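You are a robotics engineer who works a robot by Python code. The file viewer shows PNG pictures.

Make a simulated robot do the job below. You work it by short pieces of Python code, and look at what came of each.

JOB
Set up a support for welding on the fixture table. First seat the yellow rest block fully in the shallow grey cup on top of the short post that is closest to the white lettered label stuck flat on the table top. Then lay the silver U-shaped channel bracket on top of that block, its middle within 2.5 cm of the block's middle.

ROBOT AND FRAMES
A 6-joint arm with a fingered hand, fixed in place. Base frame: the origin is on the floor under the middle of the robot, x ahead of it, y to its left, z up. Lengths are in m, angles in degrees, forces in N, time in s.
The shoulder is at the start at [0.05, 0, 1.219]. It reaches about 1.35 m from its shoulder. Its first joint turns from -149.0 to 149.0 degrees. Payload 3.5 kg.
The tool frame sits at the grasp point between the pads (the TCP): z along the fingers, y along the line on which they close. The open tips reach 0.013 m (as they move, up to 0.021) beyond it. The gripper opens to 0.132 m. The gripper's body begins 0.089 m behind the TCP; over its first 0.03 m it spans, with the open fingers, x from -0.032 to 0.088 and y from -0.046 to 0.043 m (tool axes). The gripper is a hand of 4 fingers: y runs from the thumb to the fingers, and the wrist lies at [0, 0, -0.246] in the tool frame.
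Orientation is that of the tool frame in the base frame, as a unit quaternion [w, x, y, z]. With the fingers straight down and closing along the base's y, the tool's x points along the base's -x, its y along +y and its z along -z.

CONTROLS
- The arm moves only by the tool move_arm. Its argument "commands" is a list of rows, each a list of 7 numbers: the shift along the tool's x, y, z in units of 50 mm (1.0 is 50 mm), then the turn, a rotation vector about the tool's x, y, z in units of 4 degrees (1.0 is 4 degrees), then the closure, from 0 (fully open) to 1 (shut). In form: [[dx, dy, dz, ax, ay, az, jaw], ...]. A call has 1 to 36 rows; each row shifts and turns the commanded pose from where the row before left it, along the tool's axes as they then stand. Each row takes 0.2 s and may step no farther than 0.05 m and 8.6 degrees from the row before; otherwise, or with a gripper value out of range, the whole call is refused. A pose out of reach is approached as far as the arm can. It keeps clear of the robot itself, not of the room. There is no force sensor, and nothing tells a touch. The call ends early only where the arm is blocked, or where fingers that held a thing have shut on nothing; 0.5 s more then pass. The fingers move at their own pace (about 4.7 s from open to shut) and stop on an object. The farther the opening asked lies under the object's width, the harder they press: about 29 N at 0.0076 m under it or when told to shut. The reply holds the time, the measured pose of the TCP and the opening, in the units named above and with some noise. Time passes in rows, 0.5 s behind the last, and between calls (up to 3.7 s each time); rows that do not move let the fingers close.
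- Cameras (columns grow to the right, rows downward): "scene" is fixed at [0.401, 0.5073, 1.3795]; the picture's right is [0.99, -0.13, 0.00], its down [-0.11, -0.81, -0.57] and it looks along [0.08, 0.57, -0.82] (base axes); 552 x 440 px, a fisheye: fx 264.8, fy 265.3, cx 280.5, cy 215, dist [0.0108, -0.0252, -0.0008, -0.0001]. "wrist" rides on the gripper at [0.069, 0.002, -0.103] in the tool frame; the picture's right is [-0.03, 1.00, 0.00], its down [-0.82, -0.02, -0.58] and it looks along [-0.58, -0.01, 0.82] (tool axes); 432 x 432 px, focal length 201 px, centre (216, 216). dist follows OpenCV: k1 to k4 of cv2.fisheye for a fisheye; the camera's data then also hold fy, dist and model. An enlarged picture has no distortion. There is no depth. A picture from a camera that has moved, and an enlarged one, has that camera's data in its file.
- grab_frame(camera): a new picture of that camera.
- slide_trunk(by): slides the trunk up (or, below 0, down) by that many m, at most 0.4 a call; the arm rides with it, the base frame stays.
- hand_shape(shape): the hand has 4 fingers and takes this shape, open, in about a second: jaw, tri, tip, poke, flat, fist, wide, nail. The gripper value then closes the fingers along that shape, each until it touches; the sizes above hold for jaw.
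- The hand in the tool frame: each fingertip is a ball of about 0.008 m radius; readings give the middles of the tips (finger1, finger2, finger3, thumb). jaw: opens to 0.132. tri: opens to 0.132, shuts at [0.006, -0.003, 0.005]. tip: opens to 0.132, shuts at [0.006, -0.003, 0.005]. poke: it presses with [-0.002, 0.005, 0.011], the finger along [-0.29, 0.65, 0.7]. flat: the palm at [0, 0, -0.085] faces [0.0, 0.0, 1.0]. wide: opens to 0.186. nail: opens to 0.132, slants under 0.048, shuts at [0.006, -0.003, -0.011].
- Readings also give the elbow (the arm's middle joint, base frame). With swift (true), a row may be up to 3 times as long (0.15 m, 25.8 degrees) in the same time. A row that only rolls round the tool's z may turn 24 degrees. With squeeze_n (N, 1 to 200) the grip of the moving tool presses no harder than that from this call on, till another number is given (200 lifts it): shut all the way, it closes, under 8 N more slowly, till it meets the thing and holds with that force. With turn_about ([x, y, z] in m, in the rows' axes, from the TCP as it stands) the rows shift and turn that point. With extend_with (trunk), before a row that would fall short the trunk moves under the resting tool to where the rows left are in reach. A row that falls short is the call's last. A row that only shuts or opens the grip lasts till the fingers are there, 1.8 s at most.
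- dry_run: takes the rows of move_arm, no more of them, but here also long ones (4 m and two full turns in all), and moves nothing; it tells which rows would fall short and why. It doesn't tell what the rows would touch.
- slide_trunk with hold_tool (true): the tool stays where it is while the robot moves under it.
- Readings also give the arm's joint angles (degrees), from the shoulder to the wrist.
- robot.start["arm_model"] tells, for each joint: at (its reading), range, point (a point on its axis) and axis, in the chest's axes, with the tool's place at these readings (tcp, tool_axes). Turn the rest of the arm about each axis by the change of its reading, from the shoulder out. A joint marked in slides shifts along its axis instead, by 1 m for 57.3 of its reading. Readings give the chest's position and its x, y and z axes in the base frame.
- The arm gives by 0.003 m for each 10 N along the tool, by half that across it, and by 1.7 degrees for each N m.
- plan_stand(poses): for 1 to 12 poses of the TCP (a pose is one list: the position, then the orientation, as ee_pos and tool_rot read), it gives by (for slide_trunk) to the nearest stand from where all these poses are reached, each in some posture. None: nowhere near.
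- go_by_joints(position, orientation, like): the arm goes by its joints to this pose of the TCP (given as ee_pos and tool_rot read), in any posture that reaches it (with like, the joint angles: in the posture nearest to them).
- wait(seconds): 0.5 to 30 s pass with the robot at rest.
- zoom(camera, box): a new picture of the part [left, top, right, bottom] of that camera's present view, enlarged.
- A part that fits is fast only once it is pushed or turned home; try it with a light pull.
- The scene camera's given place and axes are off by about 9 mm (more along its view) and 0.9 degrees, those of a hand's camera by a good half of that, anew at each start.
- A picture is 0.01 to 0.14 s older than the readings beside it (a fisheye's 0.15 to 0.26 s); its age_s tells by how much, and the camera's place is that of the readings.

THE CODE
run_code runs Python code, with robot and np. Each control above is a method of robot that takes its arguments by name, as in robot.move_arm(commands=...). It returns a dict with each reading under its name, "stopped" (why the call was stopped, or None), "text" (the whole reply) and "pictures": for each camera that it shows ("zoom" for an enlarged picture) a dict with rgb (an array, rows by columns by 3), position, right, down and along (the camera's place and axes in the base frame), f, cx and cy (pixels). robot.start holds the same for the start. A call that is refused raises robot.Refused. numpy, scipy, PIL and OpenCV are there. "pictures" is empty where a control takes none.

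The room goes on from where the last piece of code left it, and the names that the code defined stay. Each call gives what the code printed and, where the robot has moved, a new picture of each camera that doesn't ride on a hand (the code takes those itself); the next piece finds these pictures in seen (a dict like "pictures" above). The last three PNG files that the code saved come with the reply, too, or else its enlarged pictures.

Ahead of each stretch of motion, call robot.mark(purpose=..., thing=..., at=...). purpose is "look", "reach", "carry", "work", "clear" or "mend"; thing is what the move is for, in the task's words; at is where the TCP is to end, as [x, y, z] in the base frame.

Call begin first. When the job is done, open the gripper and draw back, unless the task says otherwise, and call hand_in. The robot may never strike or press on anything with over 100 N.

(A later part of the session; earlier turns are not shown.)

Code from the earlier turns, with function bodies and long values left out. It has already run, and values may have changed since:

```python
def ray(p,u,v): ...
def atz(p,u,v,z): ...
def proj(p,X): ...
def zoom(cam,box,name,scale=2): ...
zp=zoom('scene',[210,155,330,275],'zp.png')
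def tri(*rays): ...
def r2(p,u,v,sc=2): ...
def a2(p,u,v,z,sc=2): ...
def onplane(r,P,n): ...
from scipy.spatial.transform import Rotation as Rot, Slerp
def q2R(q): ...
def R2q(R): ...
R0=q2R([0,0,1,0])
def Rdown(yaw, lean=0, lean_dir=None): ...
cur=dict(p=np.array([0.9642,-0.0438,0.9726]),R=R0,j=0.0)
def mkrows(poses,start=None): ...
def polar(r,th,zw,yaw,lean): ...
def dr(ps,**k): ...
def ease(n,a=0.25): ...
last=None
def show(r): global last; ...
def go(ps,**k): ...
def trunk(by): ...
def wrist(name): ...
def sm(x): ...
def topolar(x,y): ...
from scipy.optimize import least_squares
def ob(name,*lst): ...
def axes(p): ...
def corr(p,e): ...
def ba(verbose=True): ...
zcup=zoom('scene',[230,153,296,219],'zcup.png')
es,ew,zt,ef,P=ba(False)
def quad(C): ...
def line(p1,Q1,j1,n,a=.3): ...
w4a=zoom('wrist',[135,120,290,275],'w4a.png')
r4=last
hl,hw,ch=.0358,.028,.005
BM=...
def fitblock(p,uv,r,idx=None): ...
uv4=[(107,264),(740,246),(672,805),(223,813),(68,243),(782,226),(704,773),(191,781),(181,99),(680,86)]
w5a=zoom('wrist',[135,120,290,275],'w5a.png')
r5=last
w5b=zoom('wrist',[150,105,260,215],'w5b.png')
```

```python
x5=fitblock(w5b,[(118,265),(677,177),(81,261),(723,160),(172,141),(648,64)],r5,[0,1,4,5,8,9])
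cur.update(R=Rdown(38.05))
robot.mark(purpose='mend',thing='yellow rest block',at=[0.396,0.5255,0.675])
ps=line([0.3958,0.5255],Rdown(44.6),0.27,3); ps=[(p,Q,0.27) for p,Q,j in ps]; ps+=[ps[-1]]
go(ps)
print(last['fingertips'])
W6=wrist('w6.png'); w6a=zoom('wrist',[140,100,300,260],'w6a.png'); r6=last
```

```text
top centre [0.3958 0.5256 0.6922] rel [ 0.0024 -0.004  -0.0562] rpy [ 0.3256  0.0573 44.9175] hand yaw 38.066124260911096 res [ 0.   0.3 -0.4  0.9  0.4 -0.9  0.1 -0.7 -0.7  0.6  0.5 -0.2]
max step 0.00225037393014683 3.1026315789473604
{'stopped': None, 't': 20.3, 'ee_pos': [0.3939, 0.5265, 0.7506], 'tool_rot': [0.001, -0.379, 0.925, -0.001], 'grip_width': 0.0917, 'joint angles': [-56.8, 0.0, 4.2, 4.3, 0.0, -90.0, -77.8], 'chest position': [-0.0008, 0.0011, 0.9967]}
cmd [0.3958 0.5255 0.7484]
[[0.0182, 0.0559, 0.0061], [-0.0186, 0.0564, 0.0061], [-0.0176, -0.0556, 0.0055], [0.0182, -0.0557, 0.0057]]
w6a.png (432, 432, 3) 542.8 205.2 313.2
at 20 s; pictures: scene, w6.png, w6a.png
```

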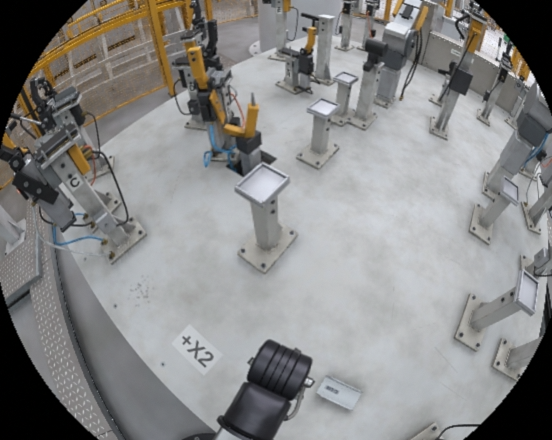

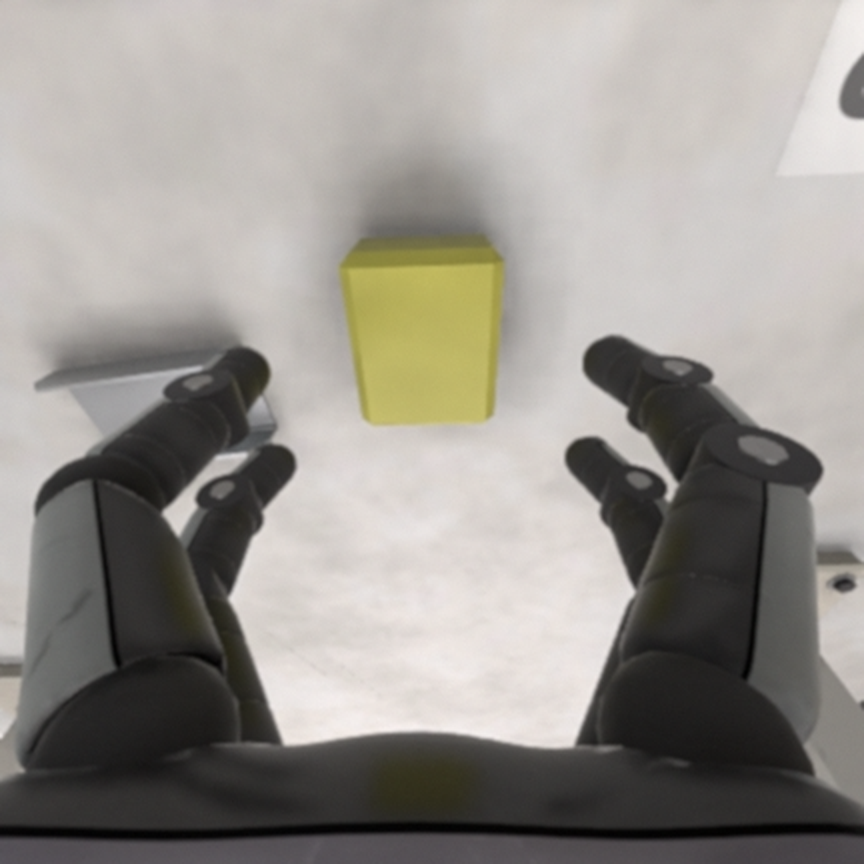

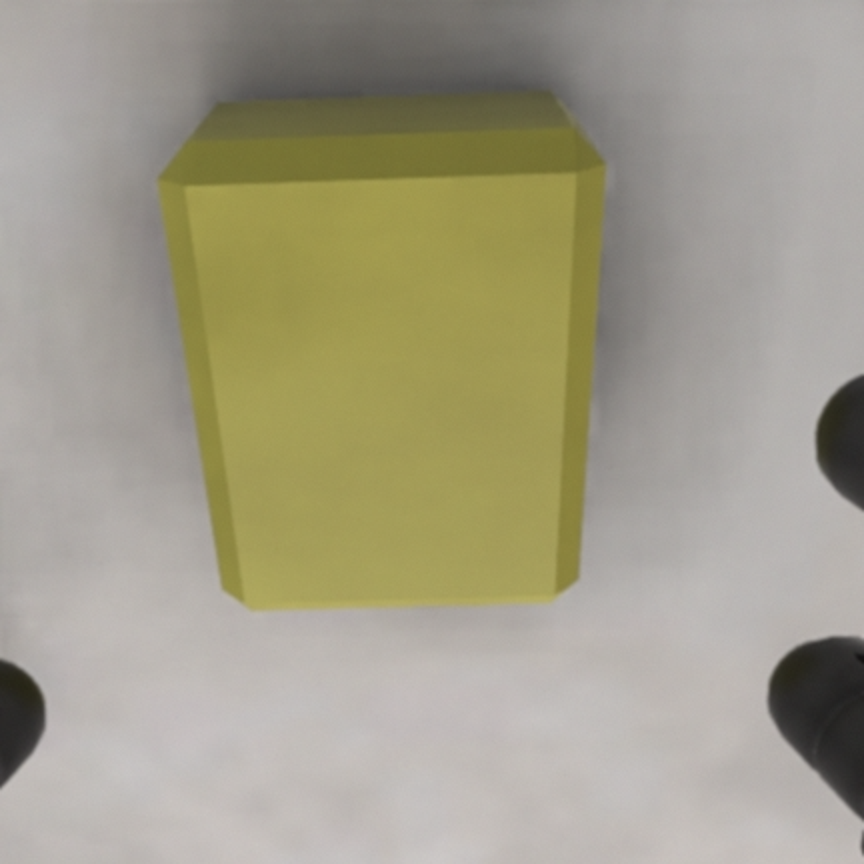

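```python
x6=fitblock(w6a,[(186,186),(577,171),(555,594),(246,602),(159,179),(605,165),(580,579),(222,588),(220,103),(553,92)],r6)
cur['p'][2]=0.7506
trunk(0.675-0.7506)
go([(cur['p'],cur['R'],1.0)]*2,squeeze_n=14)
print(last['fingertips'])
w7a=zoom('wrist',[125,120,295,290],'w7a.png'); r7=last
trunk(0.007)
print(last['fingertips'])
w8a=zoom('wrist',[125,120,295,290],'w8a.png'); r8=last
```

```text
top centre [0.3955 0.5261 0.6916] rel [ 0.0016 -0.0004 -0.059 ] rpy [ 0.5285 -0.1868 44.9981] hand yaw 44.5608237784688 res [-0.2 -0.3 -0.5  1.5  0.4  0.2 -0.5 -0.6 -0.7 -0.1  1.8 -1.4 -0.1 -0.3
  0.3 -0.8 -0.4  1.3 -0.2  0.4]
{'stopped': None, 't': 21.5, 'ee_pos': [0.3948, 0.5257, 0.674], 'tool_rot': [0.001, -0.379, 0.925, -0.001], 'grip_width': 0.0951, 'joint angles': [-56.8, 0.0, 4.2, 4.3, 0.0, -90.0, -77.8], 'chest position': [0.0009, -0.0, 0.9206]}
cmd [0.3958 0.5255 0.675 ]
max step 0.0 0.0
{'stopped': None, 't': 23.9, 'ee_pos': [0.3954, 0.526, 0.6756], 'tool_rot': [0.001, -0.379, 0.925, 0.0], 'grip_width': 0.0614, 'joint angles': [-56.8, 0.0, 4.2, 4.3, 0.0, -90.0, -77.8], 'chest position': [-0.0001, 0.0006, 0.9214]}
cmd [0.3958 0.5255 0.675 ]
[[0.0178, 0.0357, 0.005], [-0.0179, 0.037, 0.0055], [-0.0181, -0.0395, 0.0037], [0.0177, -0.0403, 0.0049]]
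w7a.png (432, 432, 3) 510.9 231.2 244.0
{'stopped': None, 't': 24.8, 'ee_pos': [0.3954, 0.5262, 0.6832], 'tool_rot': [0.001, -0.379, 0.925, 0.0], 'grip_width': 0.0614, 'joint angles': [-56.8, 0.0, 4.2, 4.3, 0.0, -90.0, -77.8], 'chest position': [0.0005, 0.0004, 0.9298]}
cmd [0.3958 0.5255 0.682 ]
[[0.0178, 0.0357, 0.005], [-0.0179, 0.037, 0.0055], [-0.0181, -0.0395, 0.0037], [0.0177, -0.0403, 0.0049]]
w8a.png (432, 432, 3) 510.9 231.2 244.0
at 25 s; pictures: scene, w7a.png, w8a.png
```

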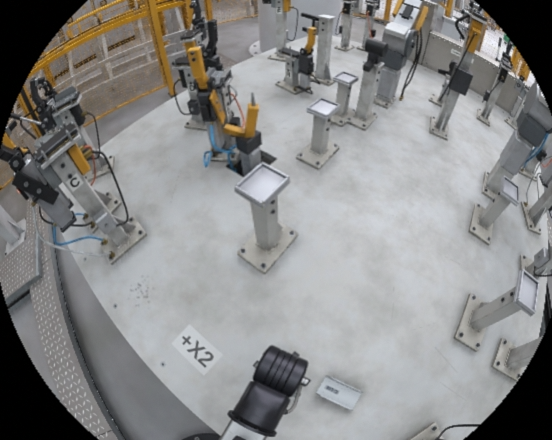

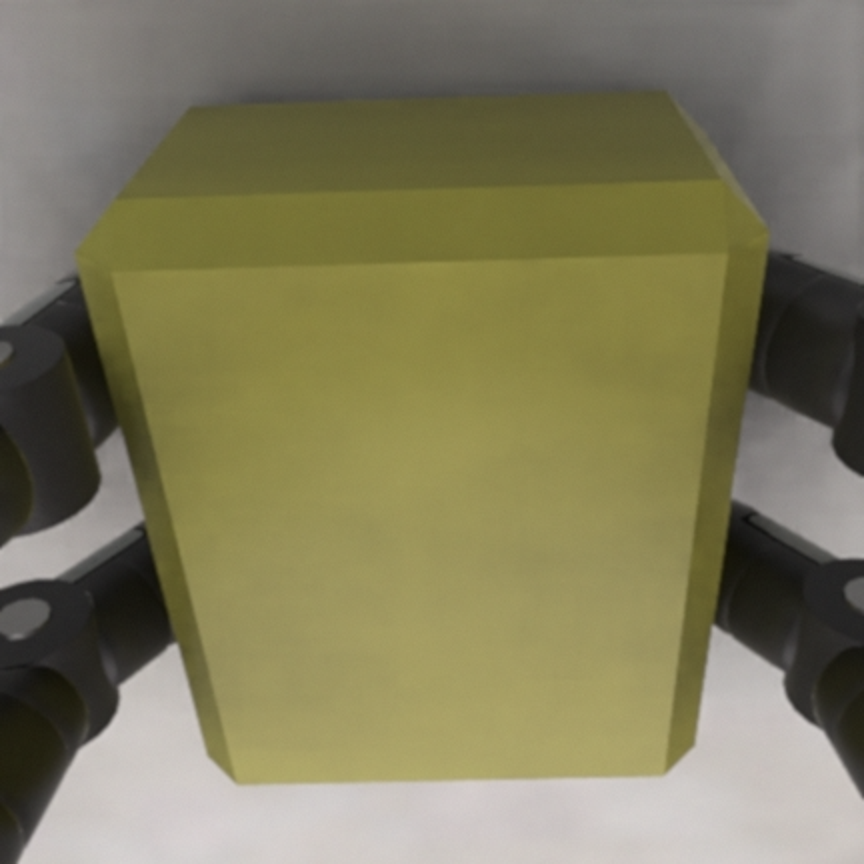

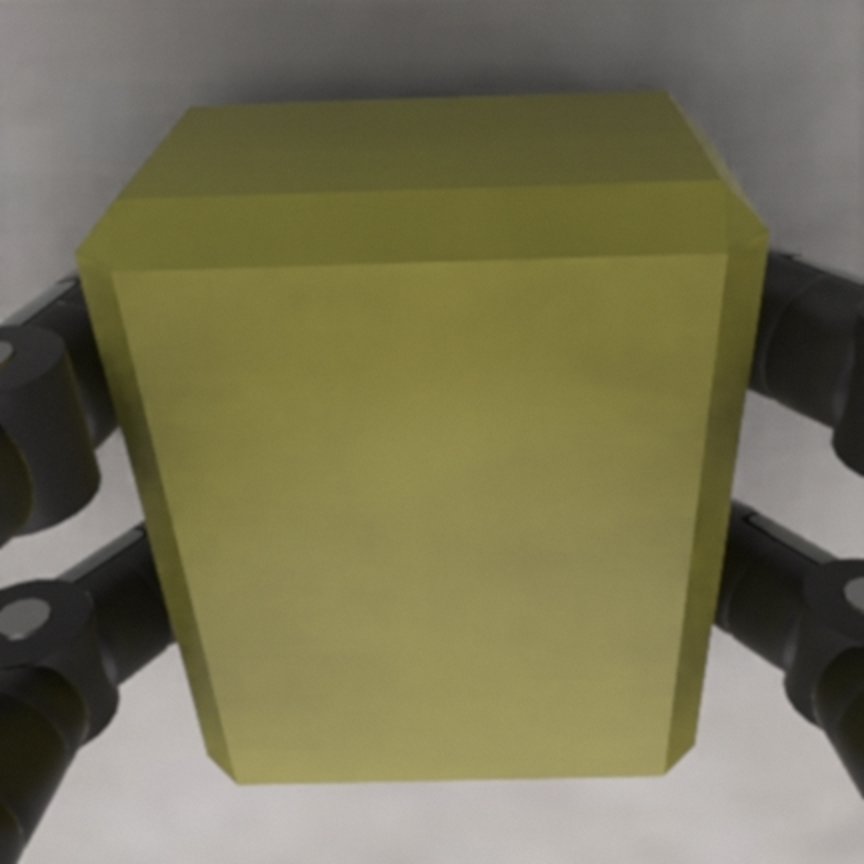

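```python
uv8=[(113,272),(727,252),(665,774),(238,785),(76,252),(768,234),(695,743),(208,753),(192,107),(668,92)]
x7=fitblock(w7a,uv8,r7)
robot.mark(purpose='carry',thing='yellow rest block',at=[0.402,0.914,0.958])
trunk(0.308)
print(last['fingertips'])
W9=wrist('w9.png'); w9a=zoom('wrist',[125,120,295,290],'w9a.png'); r9=last
```

```text
top centre [0.3953 0.5248 0.6924] rel [-0.0001 -0.0012  0.0168] rpy [ 0.2634  0.131  44.9979] hand yaw 44.56078230332811 res [-0.1 -0.3  0.3  1.3 -0.8  0.3 -0.4 -2.9  0.   0.4  1.6 -2.8  0.7  0.8
 -0.1 -0.  -1.8  2.2  0.   1.1]
{'stopped': None, 't': 28.7, 'ee_pos': [0.3946, 0.5257, 0.9897], 'tool_rot': [0.001, -0.379, 0.925, 0.0], 'grip_width': 0.0614, 'joint angles': [-56.7, 0.0, 4.2, 4.3, 0.0, -90.0, -77.8], 'chest position': [-0.0002, 0.0002, 1.2367]}
cmd [0.3958 0.5255 0.99  ]
[[0.0178, 0.0357, 0.005], [-0.0184, 0.0356, 0.0056], [-0.0181, -0.0395, 0.0037], [0.0177, -0.0403, 0.0049]]
w9a.png (432, 432, 3) 510.9 231.2 244.0
at 29 s; pictures: scene, w9.png, w9a.png
```

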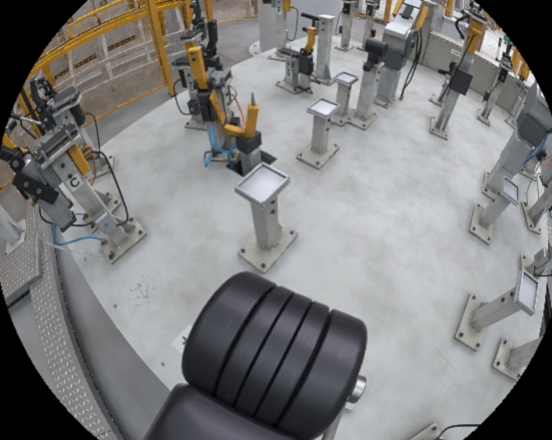

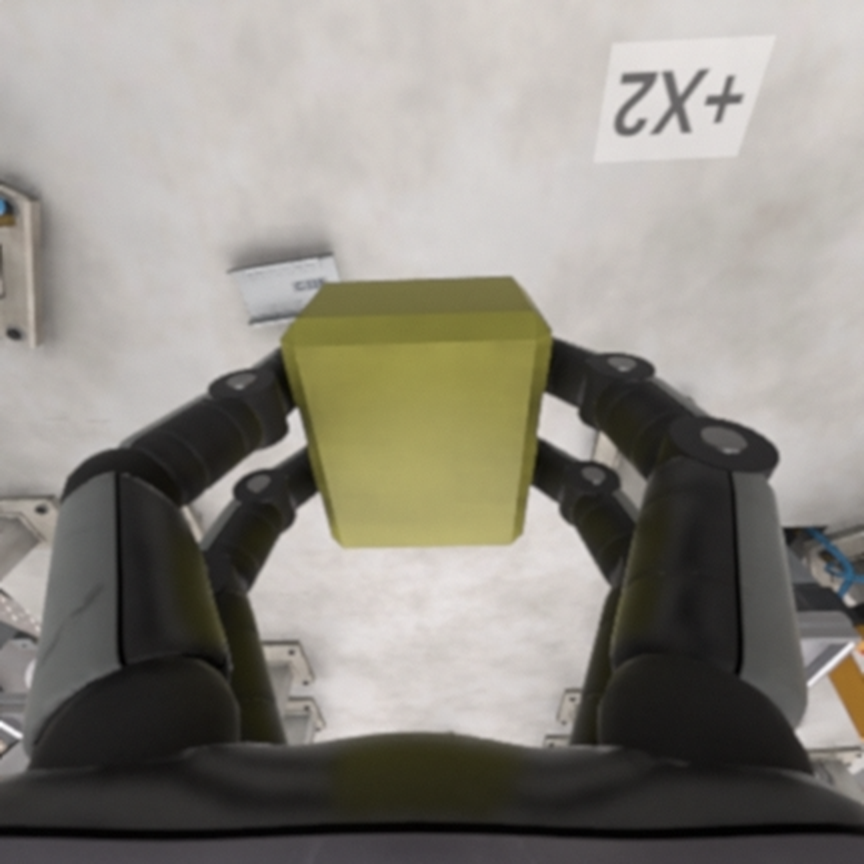

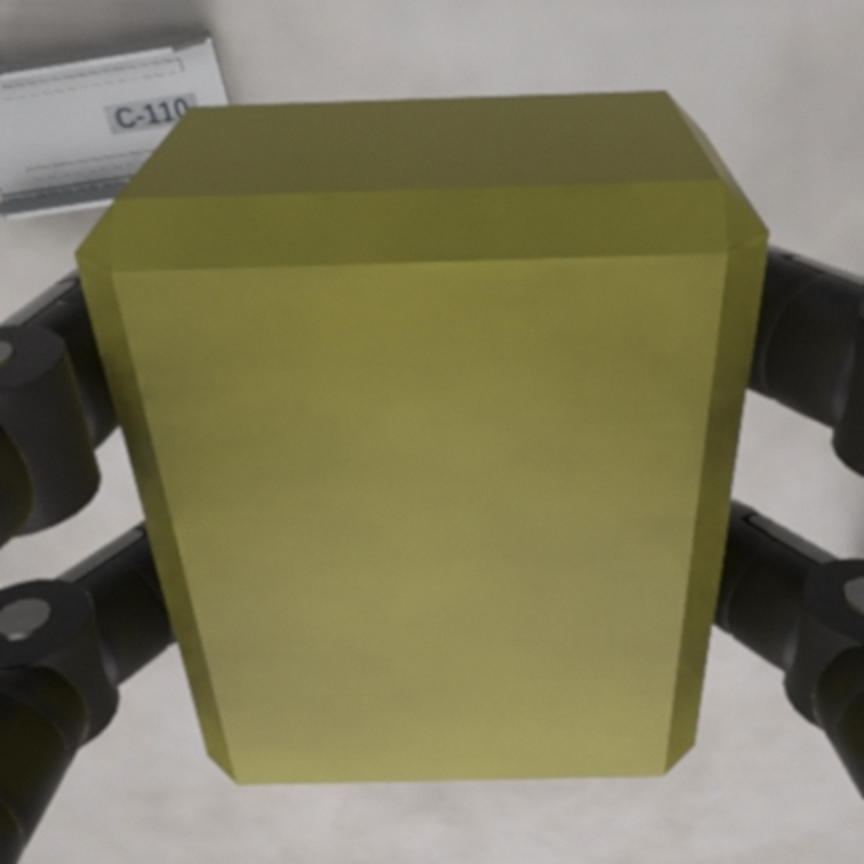

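```python
go(line([0.4025,0.915],Rdown(44.7),1.0,15))
print(last['fingertips'])
W10=wrist('w10.png'); w10a=zoom('wrist',[120,95,305,280],'w10a.png'); r10=last
s10=zoom('scene',[220,130,310,220],'s10.png')
```

```text
max step 0.03690545882195111 0.009473684210540291
{'stopped': None, 't': 32.1, 'ee_pos': [0.4004, 0.9167, 0.9903], 'tool_rot': [0.0, -0.379, 0.925, -0.001], 'grip_width': 0.0614, 'joint angles': [-69.1, 0.0, 14.3, 14.4, 0.0, -90.1, -65.5], 'chest position': [-0.0002, 0.0005, 1.2365]}
cmd [0.4025 0.915  0.99  ]
[[0.0178, 0.0357, 0.005], [-0.0184, 0.0356, 0.0056], [-0.0181, -0.0395, 0.0037], [0.0177, -0.0403, 0.0049]]
w10a.png (432, 432, 3) 469.5 224.2 282.6
s10.png (552, 552, 3) 1547.3 372.7 522.4
at 32 s; pictures: scene, w10.png, w10a.png, s10.png
```

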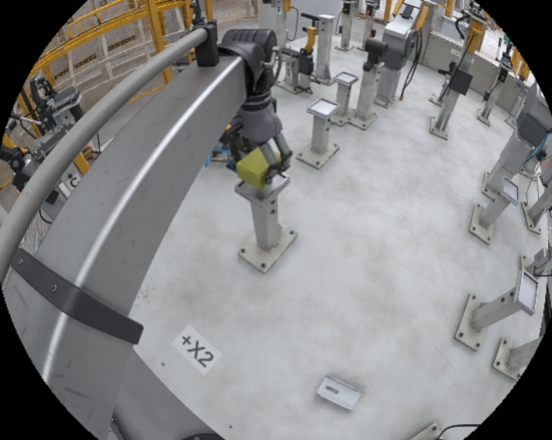

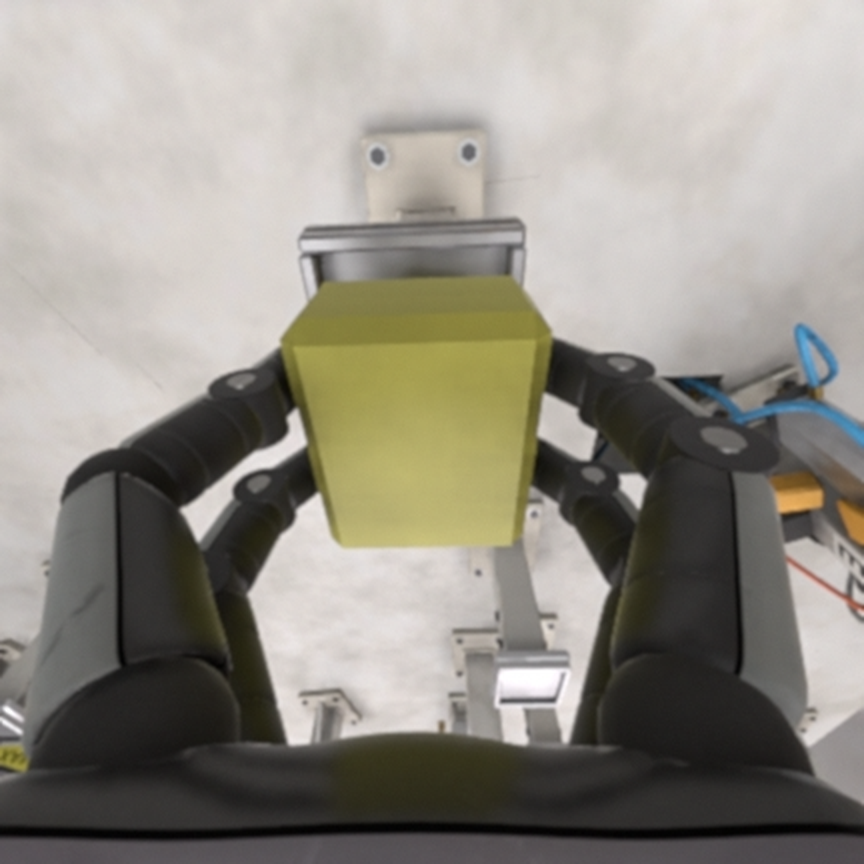

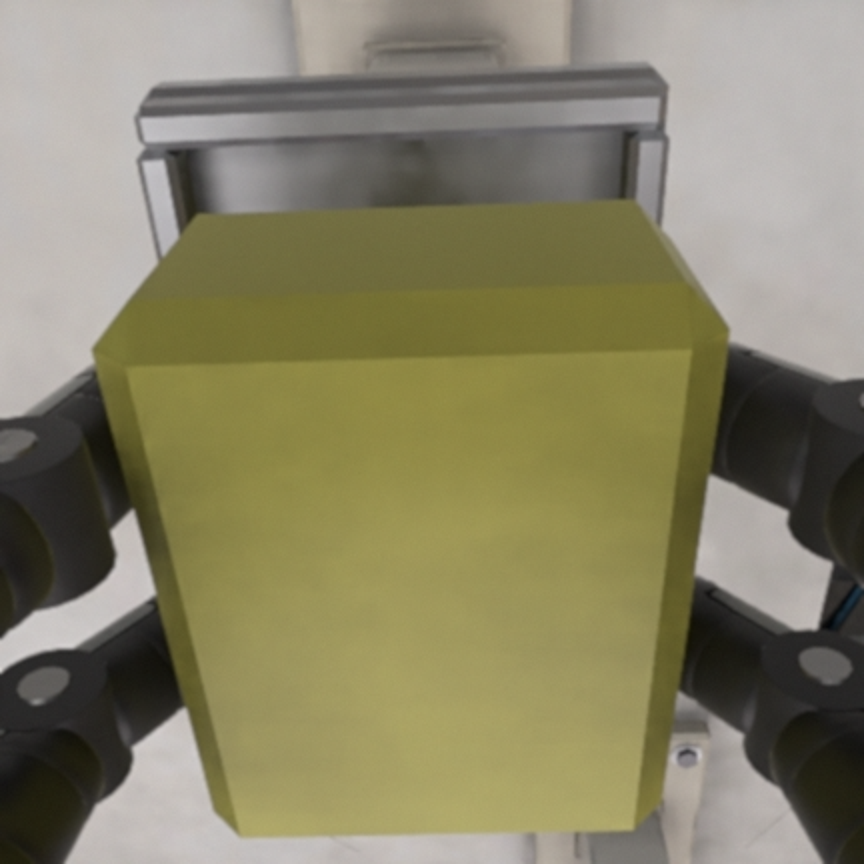

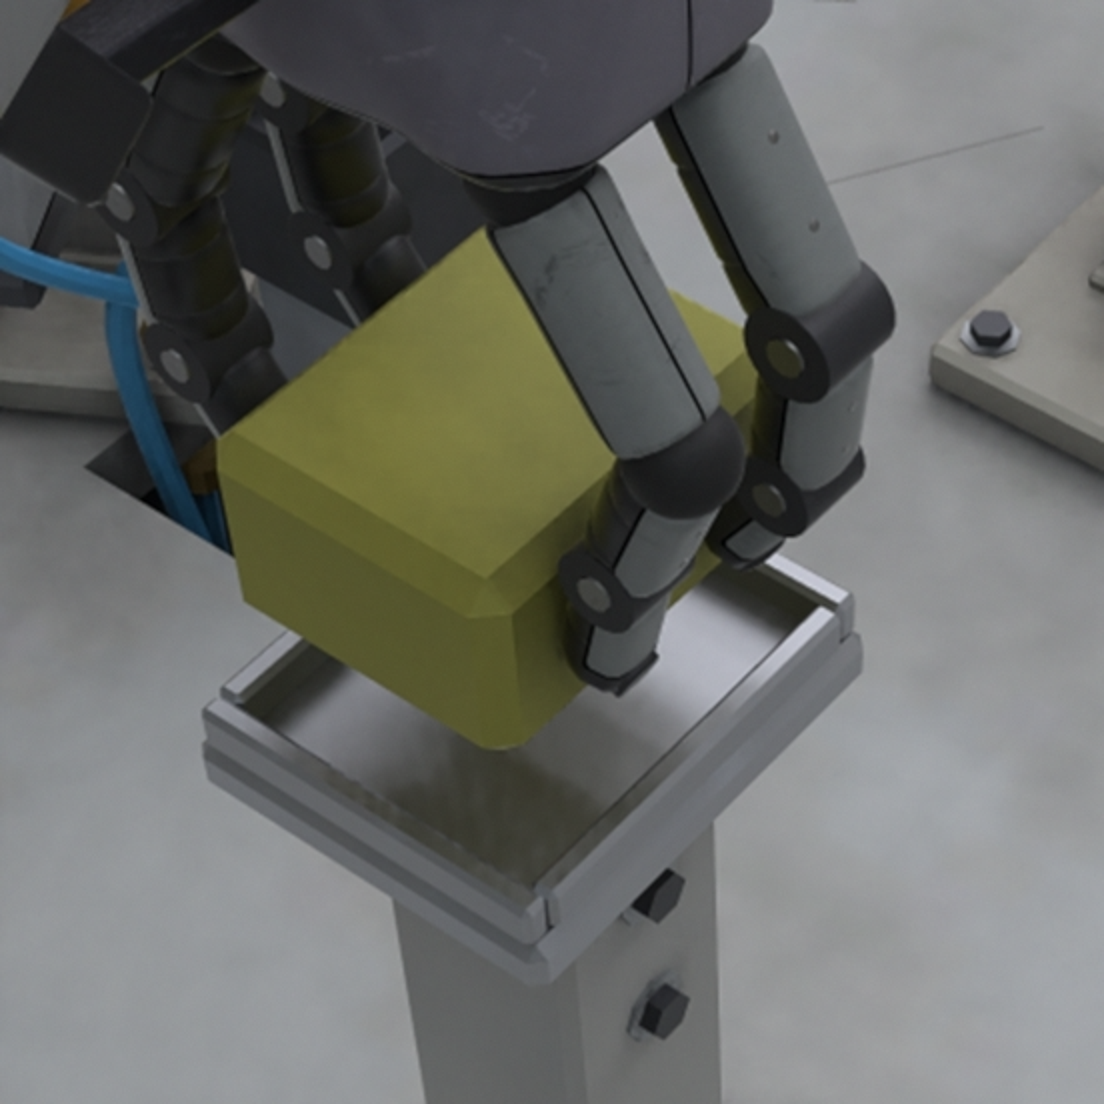

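```python
w11a=zoom('wrist',[120,95,305,280],'w11a.png')
s11=zoom('scene',[220,130,310,220],'s11.png')
w11b=zoom('wrist',[170,55,260,145],'w11b.png')
print(w10a['position'],w11a['position'])
```

```text
w11a.png (432, 432, 3) 469.5 224.2 282.6
s11.png (552, 552, 3) 1547.3 372.7 522.4
w11b.png (432, 432, 3) 965.0 220.8 772.8
[0.3501 0.8673 1.0947] [0.3501 0.8673 1.0947]
at 32 s; pictures: w11a.png, s11.png, w11b.png
```

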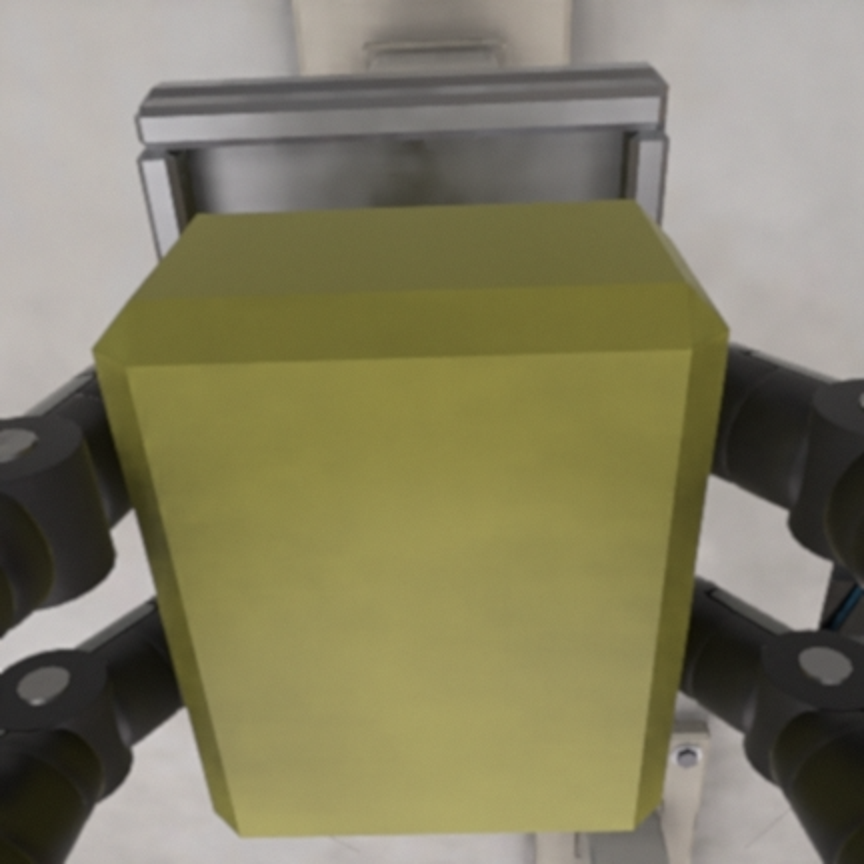

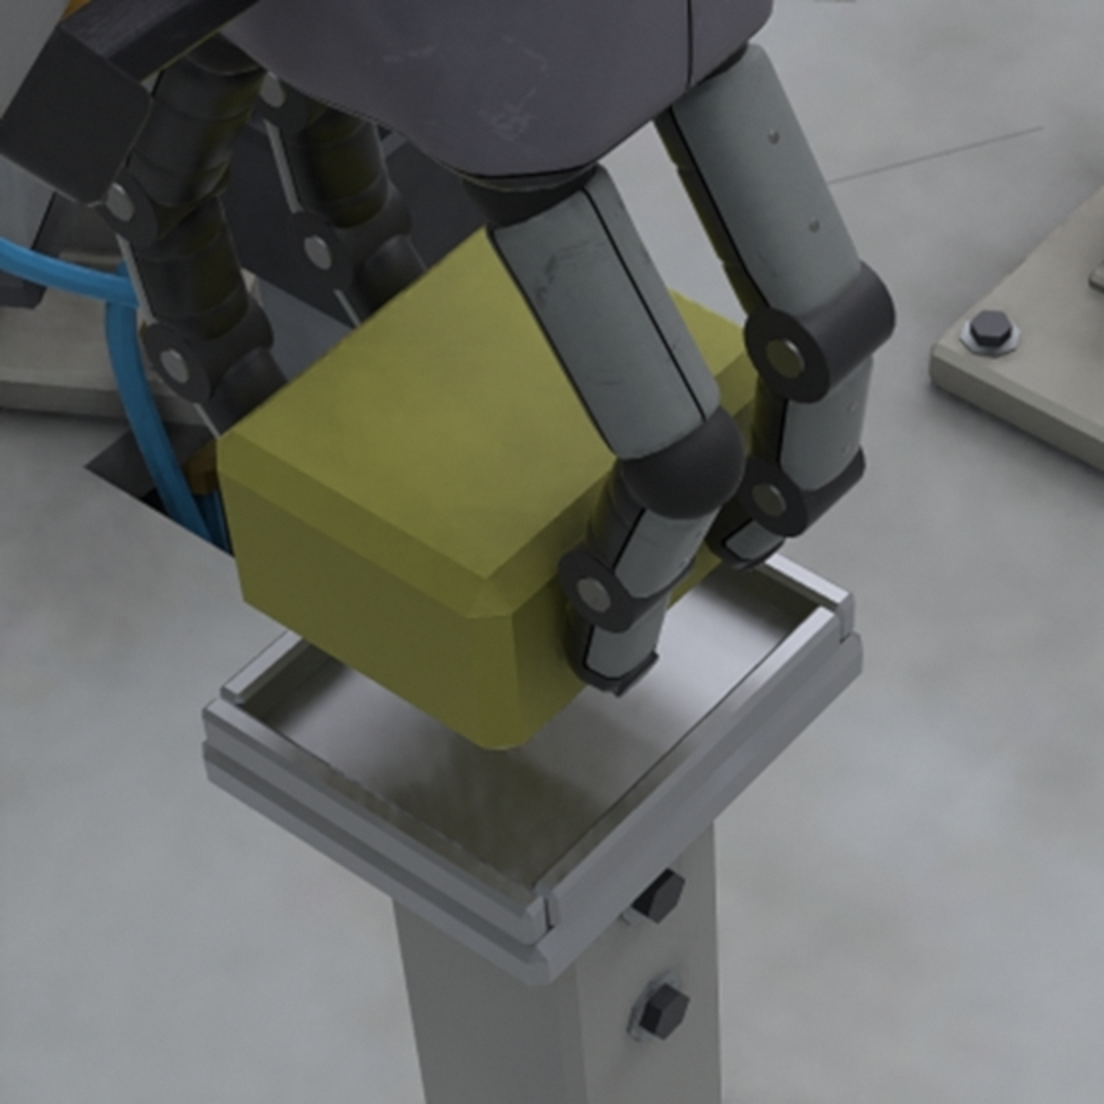

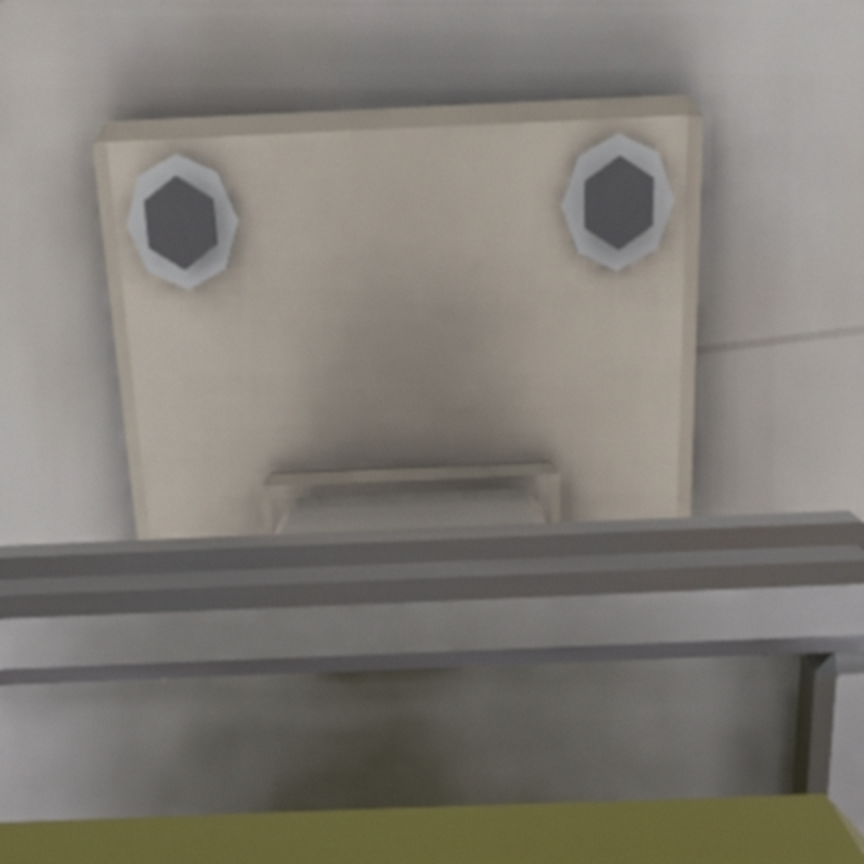

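```python
ob('cupo',('w11',w11a,140,118));ob('cupi',('w11',w11a,143,143));ob('cupl',('w11',w11a,143,160))
ob('cupo2',('w11',w11a,659,98),('s',zcup,116,569));ob('cupi2',('w11',w11a,658,123),('s',zcup,133,556))
ob('cupm',('w11',w11a,163,158),('s',zcup,557,799));ob('cupm2',('w11',w11a,640,141),('s',zcup,158,551))
ob('pb1',('w11',w11b,181,223),('s',zp,499,1004));ob('pb2',('w11',w11b,619,203),('s',zp,316,869))
ob('h1',('w11',w11a,128,368),('s',s11,486,578));ob('h2',('w11',w11a,691,349),('s',s11,236,430))
ob('h3',('w11',w11a,93,351),('s',s11,512,615));ob('h4',('w11',w11a,636,200),('s',s11,246,602))
es,ew,zt,ef,P=ba(False)
for k in P:
    if k[:3]=='cup' or k[0]=='h': print(k,P[k])
u=np.array([np.cos(np.radians(45)),np.sin(np.radians(45)),0]);n=np.cross([0,0,1],u)
zr=np.mean([P[k][2] for k in P if k[:3]=='cup']);q=corr(zcup,es)
Co=np.array([a2(q,*uv,zr) for uv in [(540,838),(116,569),(556,185),(971,416)]]);quad(Co);cc=Co.mean(0)
hb=(P['h1']+P['h2'])/2+u*hl;print('block top centre',hb,'cup',cc,'offset u,n',(hb-cc)@u,(hb-cc)@n)
print('yaw',np.degrees(np.arctan2(*(P['h2']-P['h1'])[1::-1]))-90,np.degrees(np.arctan2(*(P['cupo2']-P['cupo'])[1::-1]))-90, ef['w11'])
x=fitblock(w11a,[(128,368),(691,349),(634,829),(241,838),(93,351),(730,331),(661,801),(214,808),(199,214),(636,200)],r10)
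qq=corr(w11a,ew);m=(a2(qq,140,118,zr)+a2(qq,659,98,zr))/2+u*np.linalg.norm(Co[2]-Co[1])/2;print('wrist-only offset',(x[:3]-m)@u,(x[:3]-m)@n,(x[:3]-m))
```

```text
cost 15.255986507292583 es [-0.0042  0.0001  0.0061  0.0069 -0.0133  0.0005] ew [ 0.0025 -0.001  -0.003   0.007  -0.001   0.0025] zt 0.6511299796410015 0.0015047552665093079
cupi [0.3987 0.8534 0.9431]
cupi2 [0.3439 0.9082 0.9433]
cupl [0.4012 0.8546 0.9429]
cupm [0.3988 0.8568 0.9434]
cupm2 [0.3474 0.908  0.9441]
cupo [0.3963 0.851  0.9431]
cupo2 [0.3416 0.9055 0.944 ]
h1 [0.3959 0.8696 1.0075]
h2 [0.356  0.9095 1.0077]
h3 [0.3996 0.866  1.0023]
h4 [0.3523 0.9062 0.9698]
[0.4025 0.9126 0.9434] [(0.0779, 134.6), (0.0961, 45.3), (0.0781, -45.3), (0.0962, -134.8)]
block top centre [0.4013 0.9149 1.0076] cup [0.4025 0.9126 0.9434] offset u,n 0.0007275324552046564 0.00245262857446974
yaw 45.002796798053254 45.09238379707807 [ 0.0002 -0.0002  0.      0.0001  0.0002  0.0002]
top centre [0.4013 0.9145 1.0086] rel [ 0.0009 -0.0022  0.0183] rpy [ 0.1582  0.2605 44.8821] hand yaw 44.56070183937877 res [-1.4 -0.7  0.9  1.3 -0.7 -0.7  0.4 -2.3 -0.5 -1.6  0.7 -1.1  1.2 -0.9
  0.   0.9 -1.6  3.   1.1  2.2]
wrist-only offset 0.0003042012444057712 0.0031036579949859106 [-0.002   0.0024  0.0652]
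at 32 s; pictures: none, as the robot has not moved
```

```python
trunk(-0.018); r12=last
w12a=zoom('wrist',[120,95,305,280],'w12a.png')
s12=zoom('scene',[220,130,310,220],'s12.png')
```

```text
{'stopped': None, 't': 32.8, 'ee_pos': [0.3997, 0.9154, 0.9709], 'tool_rot': [0.001, -0.379, 0.925, 0.0], 'grip_width': 0.0614, 'joint angles': [-69.1, 0.0, 14.3, 14.4, 0.0, -90.0, -65.5], 'chest position': [0.0008, -0.0003, 1.2191]}
cmd [0.4025 0.915  0.972 ]
w12a.png (432, 432, 3) 469.5 224.2 282.6
s12.png (552, 552, 3) 1547.3 372.7 522.4
at 33 s; pictures: scene, w12a.png, s12.png
```

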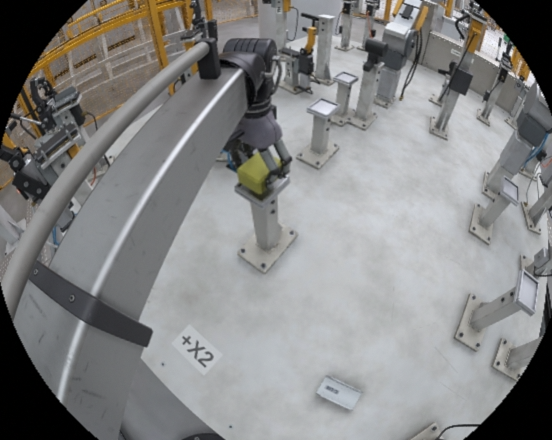

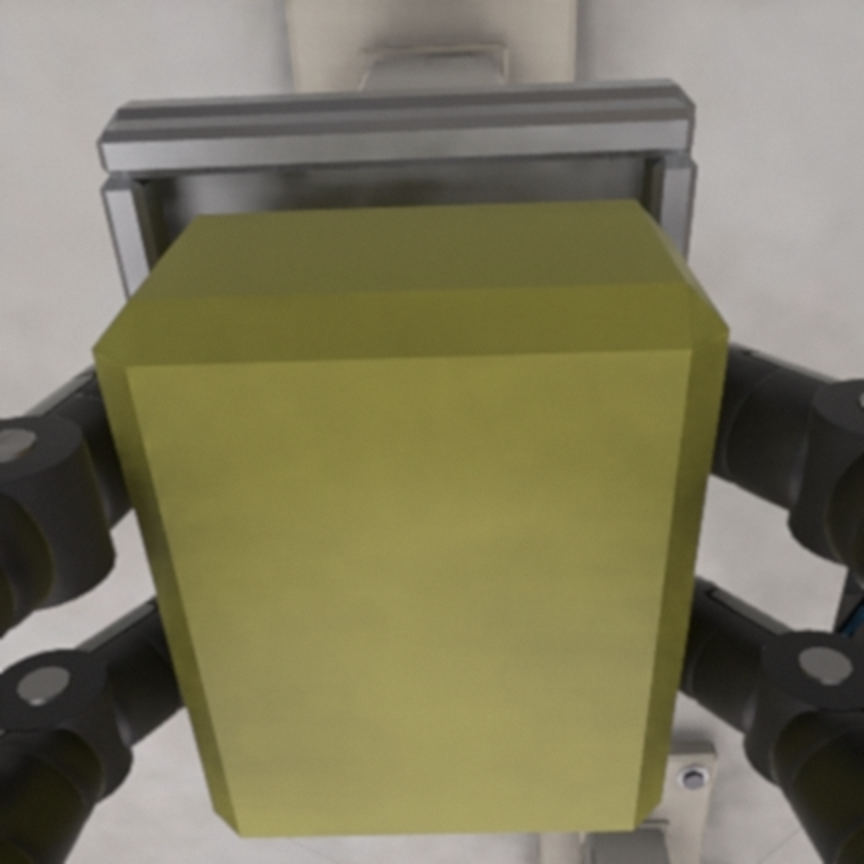

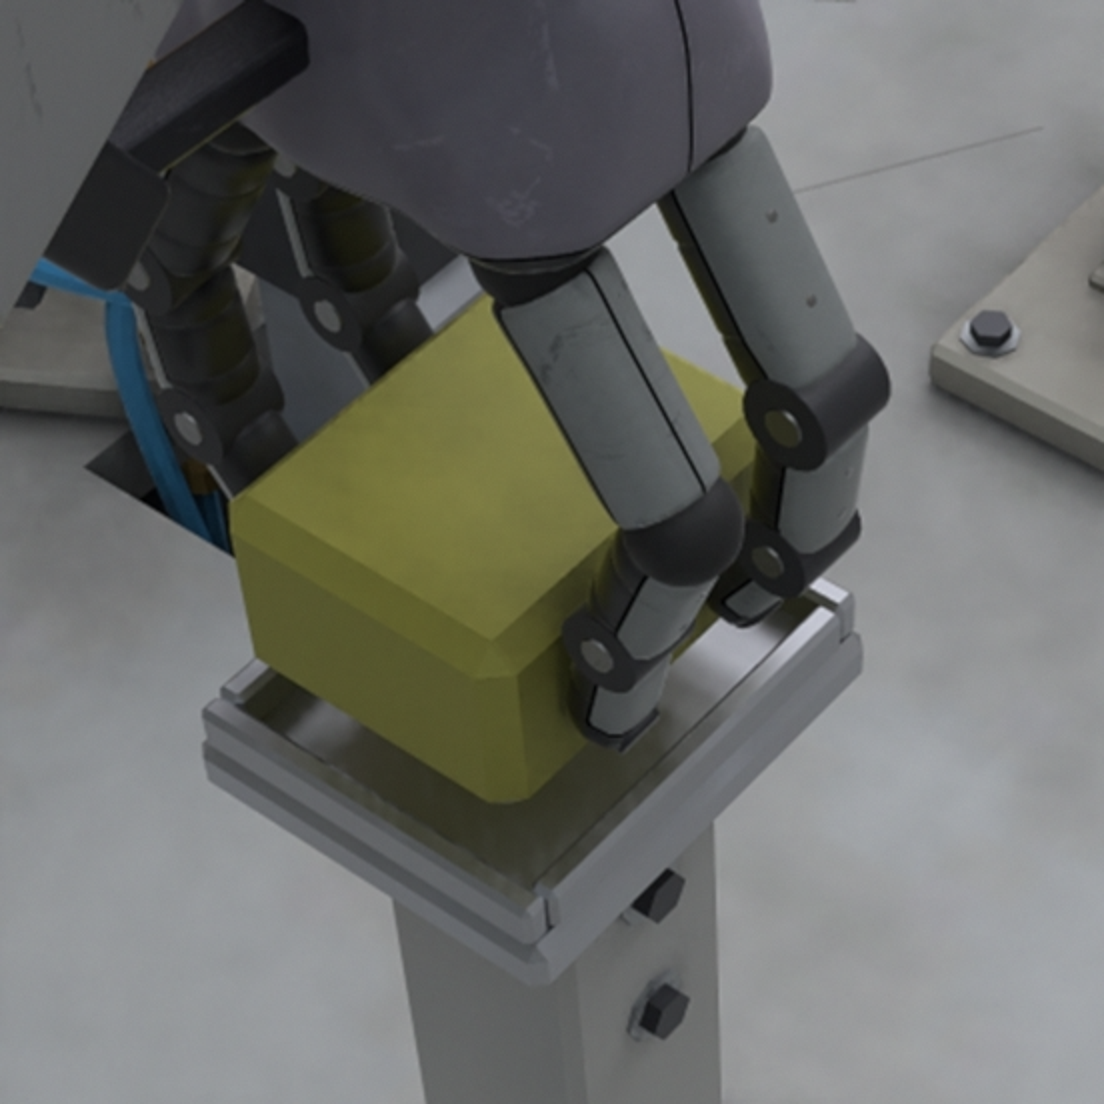

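```python
uvb=[(128,368),(691,349),(634,829),(241,838),(93,351),(730,331),(661,801),(214,808),(199,214),(636,200)]
x=fitblock(w12a,uvb,r12)
qq=corr(w12a,ew);a,b=a2(qq,101,144,zr),a2(qq,686,122,zr);print(np.linalg.norm(a-b));m=(a+b)/2+u*np.linalg.norm(Co[2]-Co[1])/2;print('wrist-only offset',(x[:3]-m)@u,(x[:3]-m)@n,(x[:3]-m))
qs=corr(s12,es)
h1=tri(r2(qq,128,368),r2(qs,492,642));h2=tri(r2(qq,691,349),r2(qs,247,494));print(h1,h2);hb=(h1[0]+h2[0])/2+u*hl;print((hb-cc)@u,(hb-cc)@n)
```

```text
top centre [0.4023 0.9142 0.9897] rel [ 0.0026 -0.0012  0.0188] rpy [ 0.143   0.337  44.8434] hand yaw 44.56078230332811 res [-1.4 -0.7  0.9  1.3 -0.6 -0.7  0.4 -2.3 -0.5 -1.7  0.7 -1.1  1.2 -0.9
  0.   0.9 -1.7  2.9  1.   2.2]
0.07735632944393055
wrist-only offset 0.00030302397945369916 0.003073856906424365 [-0.002   0.0024  0.0463]
(array([0.3953, 0.8691, 0.9928]), [0.0003, 0.0003]) (array([0.3564, 0.9049, 0.9976]), [0.0, 0.0])
-0.0011642644136452473 0.000731880678806133
at 33 s; pictures: none, as the robot has not moved
```

```python
go(line(cur['p']-0.0027*n-0.0004*u,cur['R'],1.0,1)); r13=last
w13a=zoom('wrist',[120,95,305,280],'w13a.png')
s13=zoom('scene',[220,130,310,220],'s13.png')
```

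```text
max step 0.0027294688127912276 0.0
{'stopped': None, 't': 33.4, 'ee_pos': [0.4028, 0.9129, 0.9714], 'tool_rot': [0.0, -0.378, 0.926, 0.0], 'grip_width': 0.0614, 'joint angles': [-68.9, 0.0, 14.2, 14.4, 0.0, -90.0, -65.7], 'chest position': [0.0009, -0.0003, 1.2194]}
cmd [0.4041 0.9128 0.972 ]
w13a.png (432, 432, 3) 469.5 224.2 282.6
s13.png (552, 552, 3) 1547.3 372.7 522.4
at 33 s; pictures: scene, w13a.png, s13.png
```

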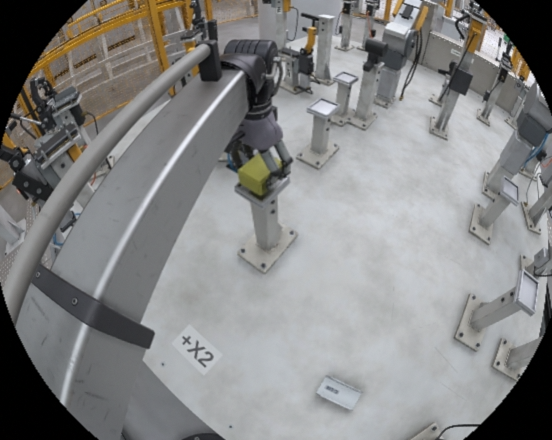

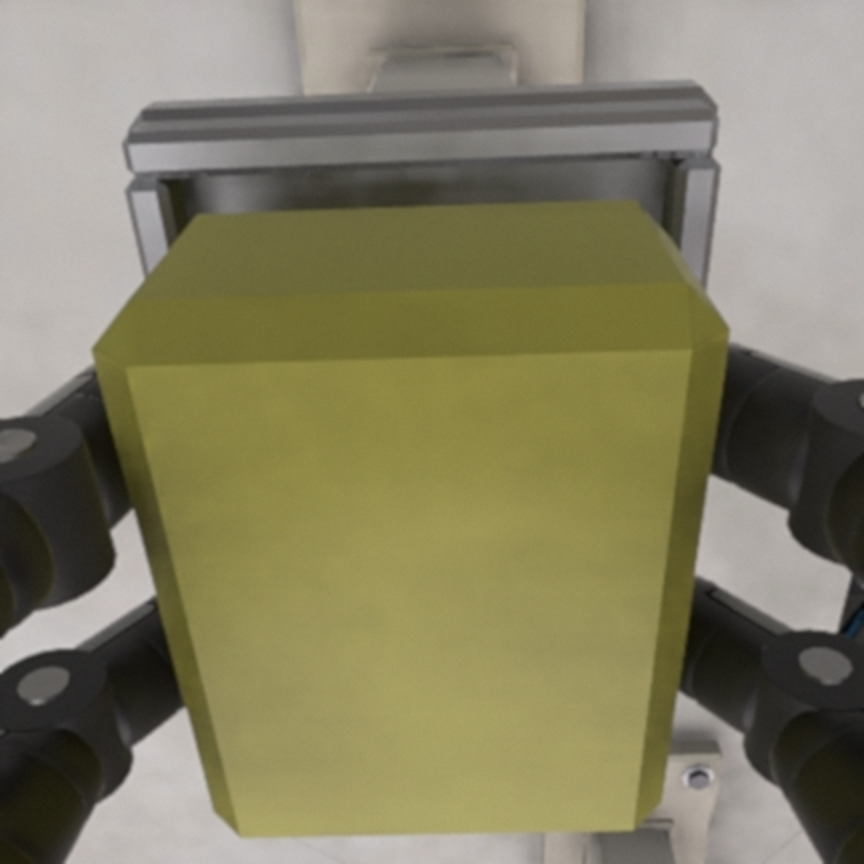

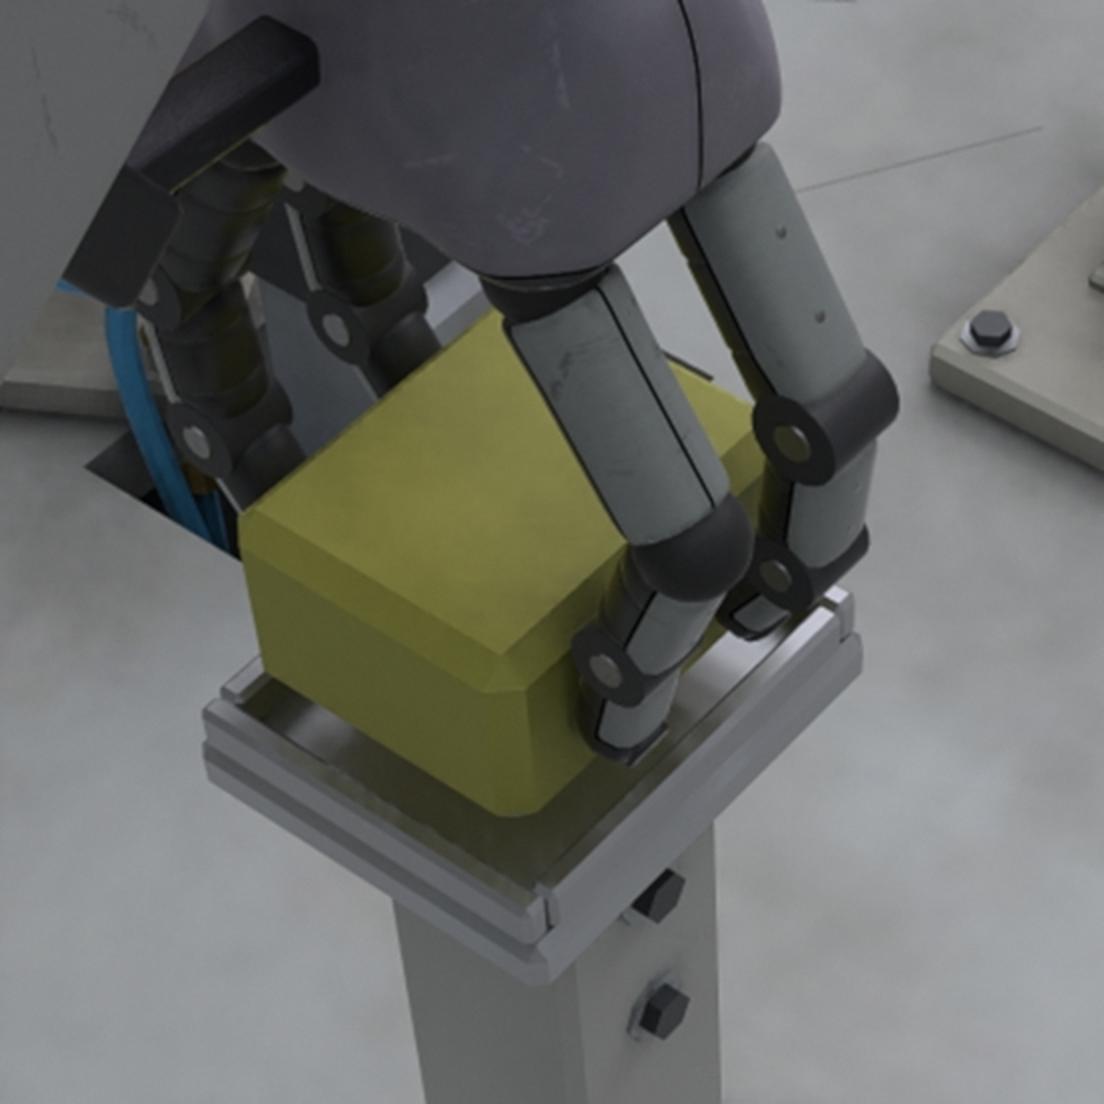

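```python
trunk(-0.0148); r14=last; print(last['fingertips'])
w14a=zoom('wrist',[120,95,305,280],'w14a.png')
s14=zoom('scene',[220,130,310,220],'s14.png')
```

```text
{'stopped': None, 't': 34.0, 'ee_pos': [0.4042, 0.9144, 0.9577], 'tool_rot': [0.0, -0.379, 0.925, -0.001], 'grip_width': 0.0614, 'joint angles': [-68.9, 0.0, 14.2, 14.4, 0.0, -90.0, -65.7], 'chest position': [-0.0005, 0.0009, 1.2043]}
cmd [0.4041 0.9128 0.9572]
[[0.0178, 0.0357, 0.005], [-0.0184, 0.0356, 0.0056], [-0.0181, -0.0395, 0.0037], [0.0177, -0.0403, 0.0049]]
w14a.png (432, 432, 3) 469.5 224.2 282.6
s14.png (552, 552, 3) 1547.3 372.7 522.4
at 34 s; pictures: scene, w14a.png, s14.png
```

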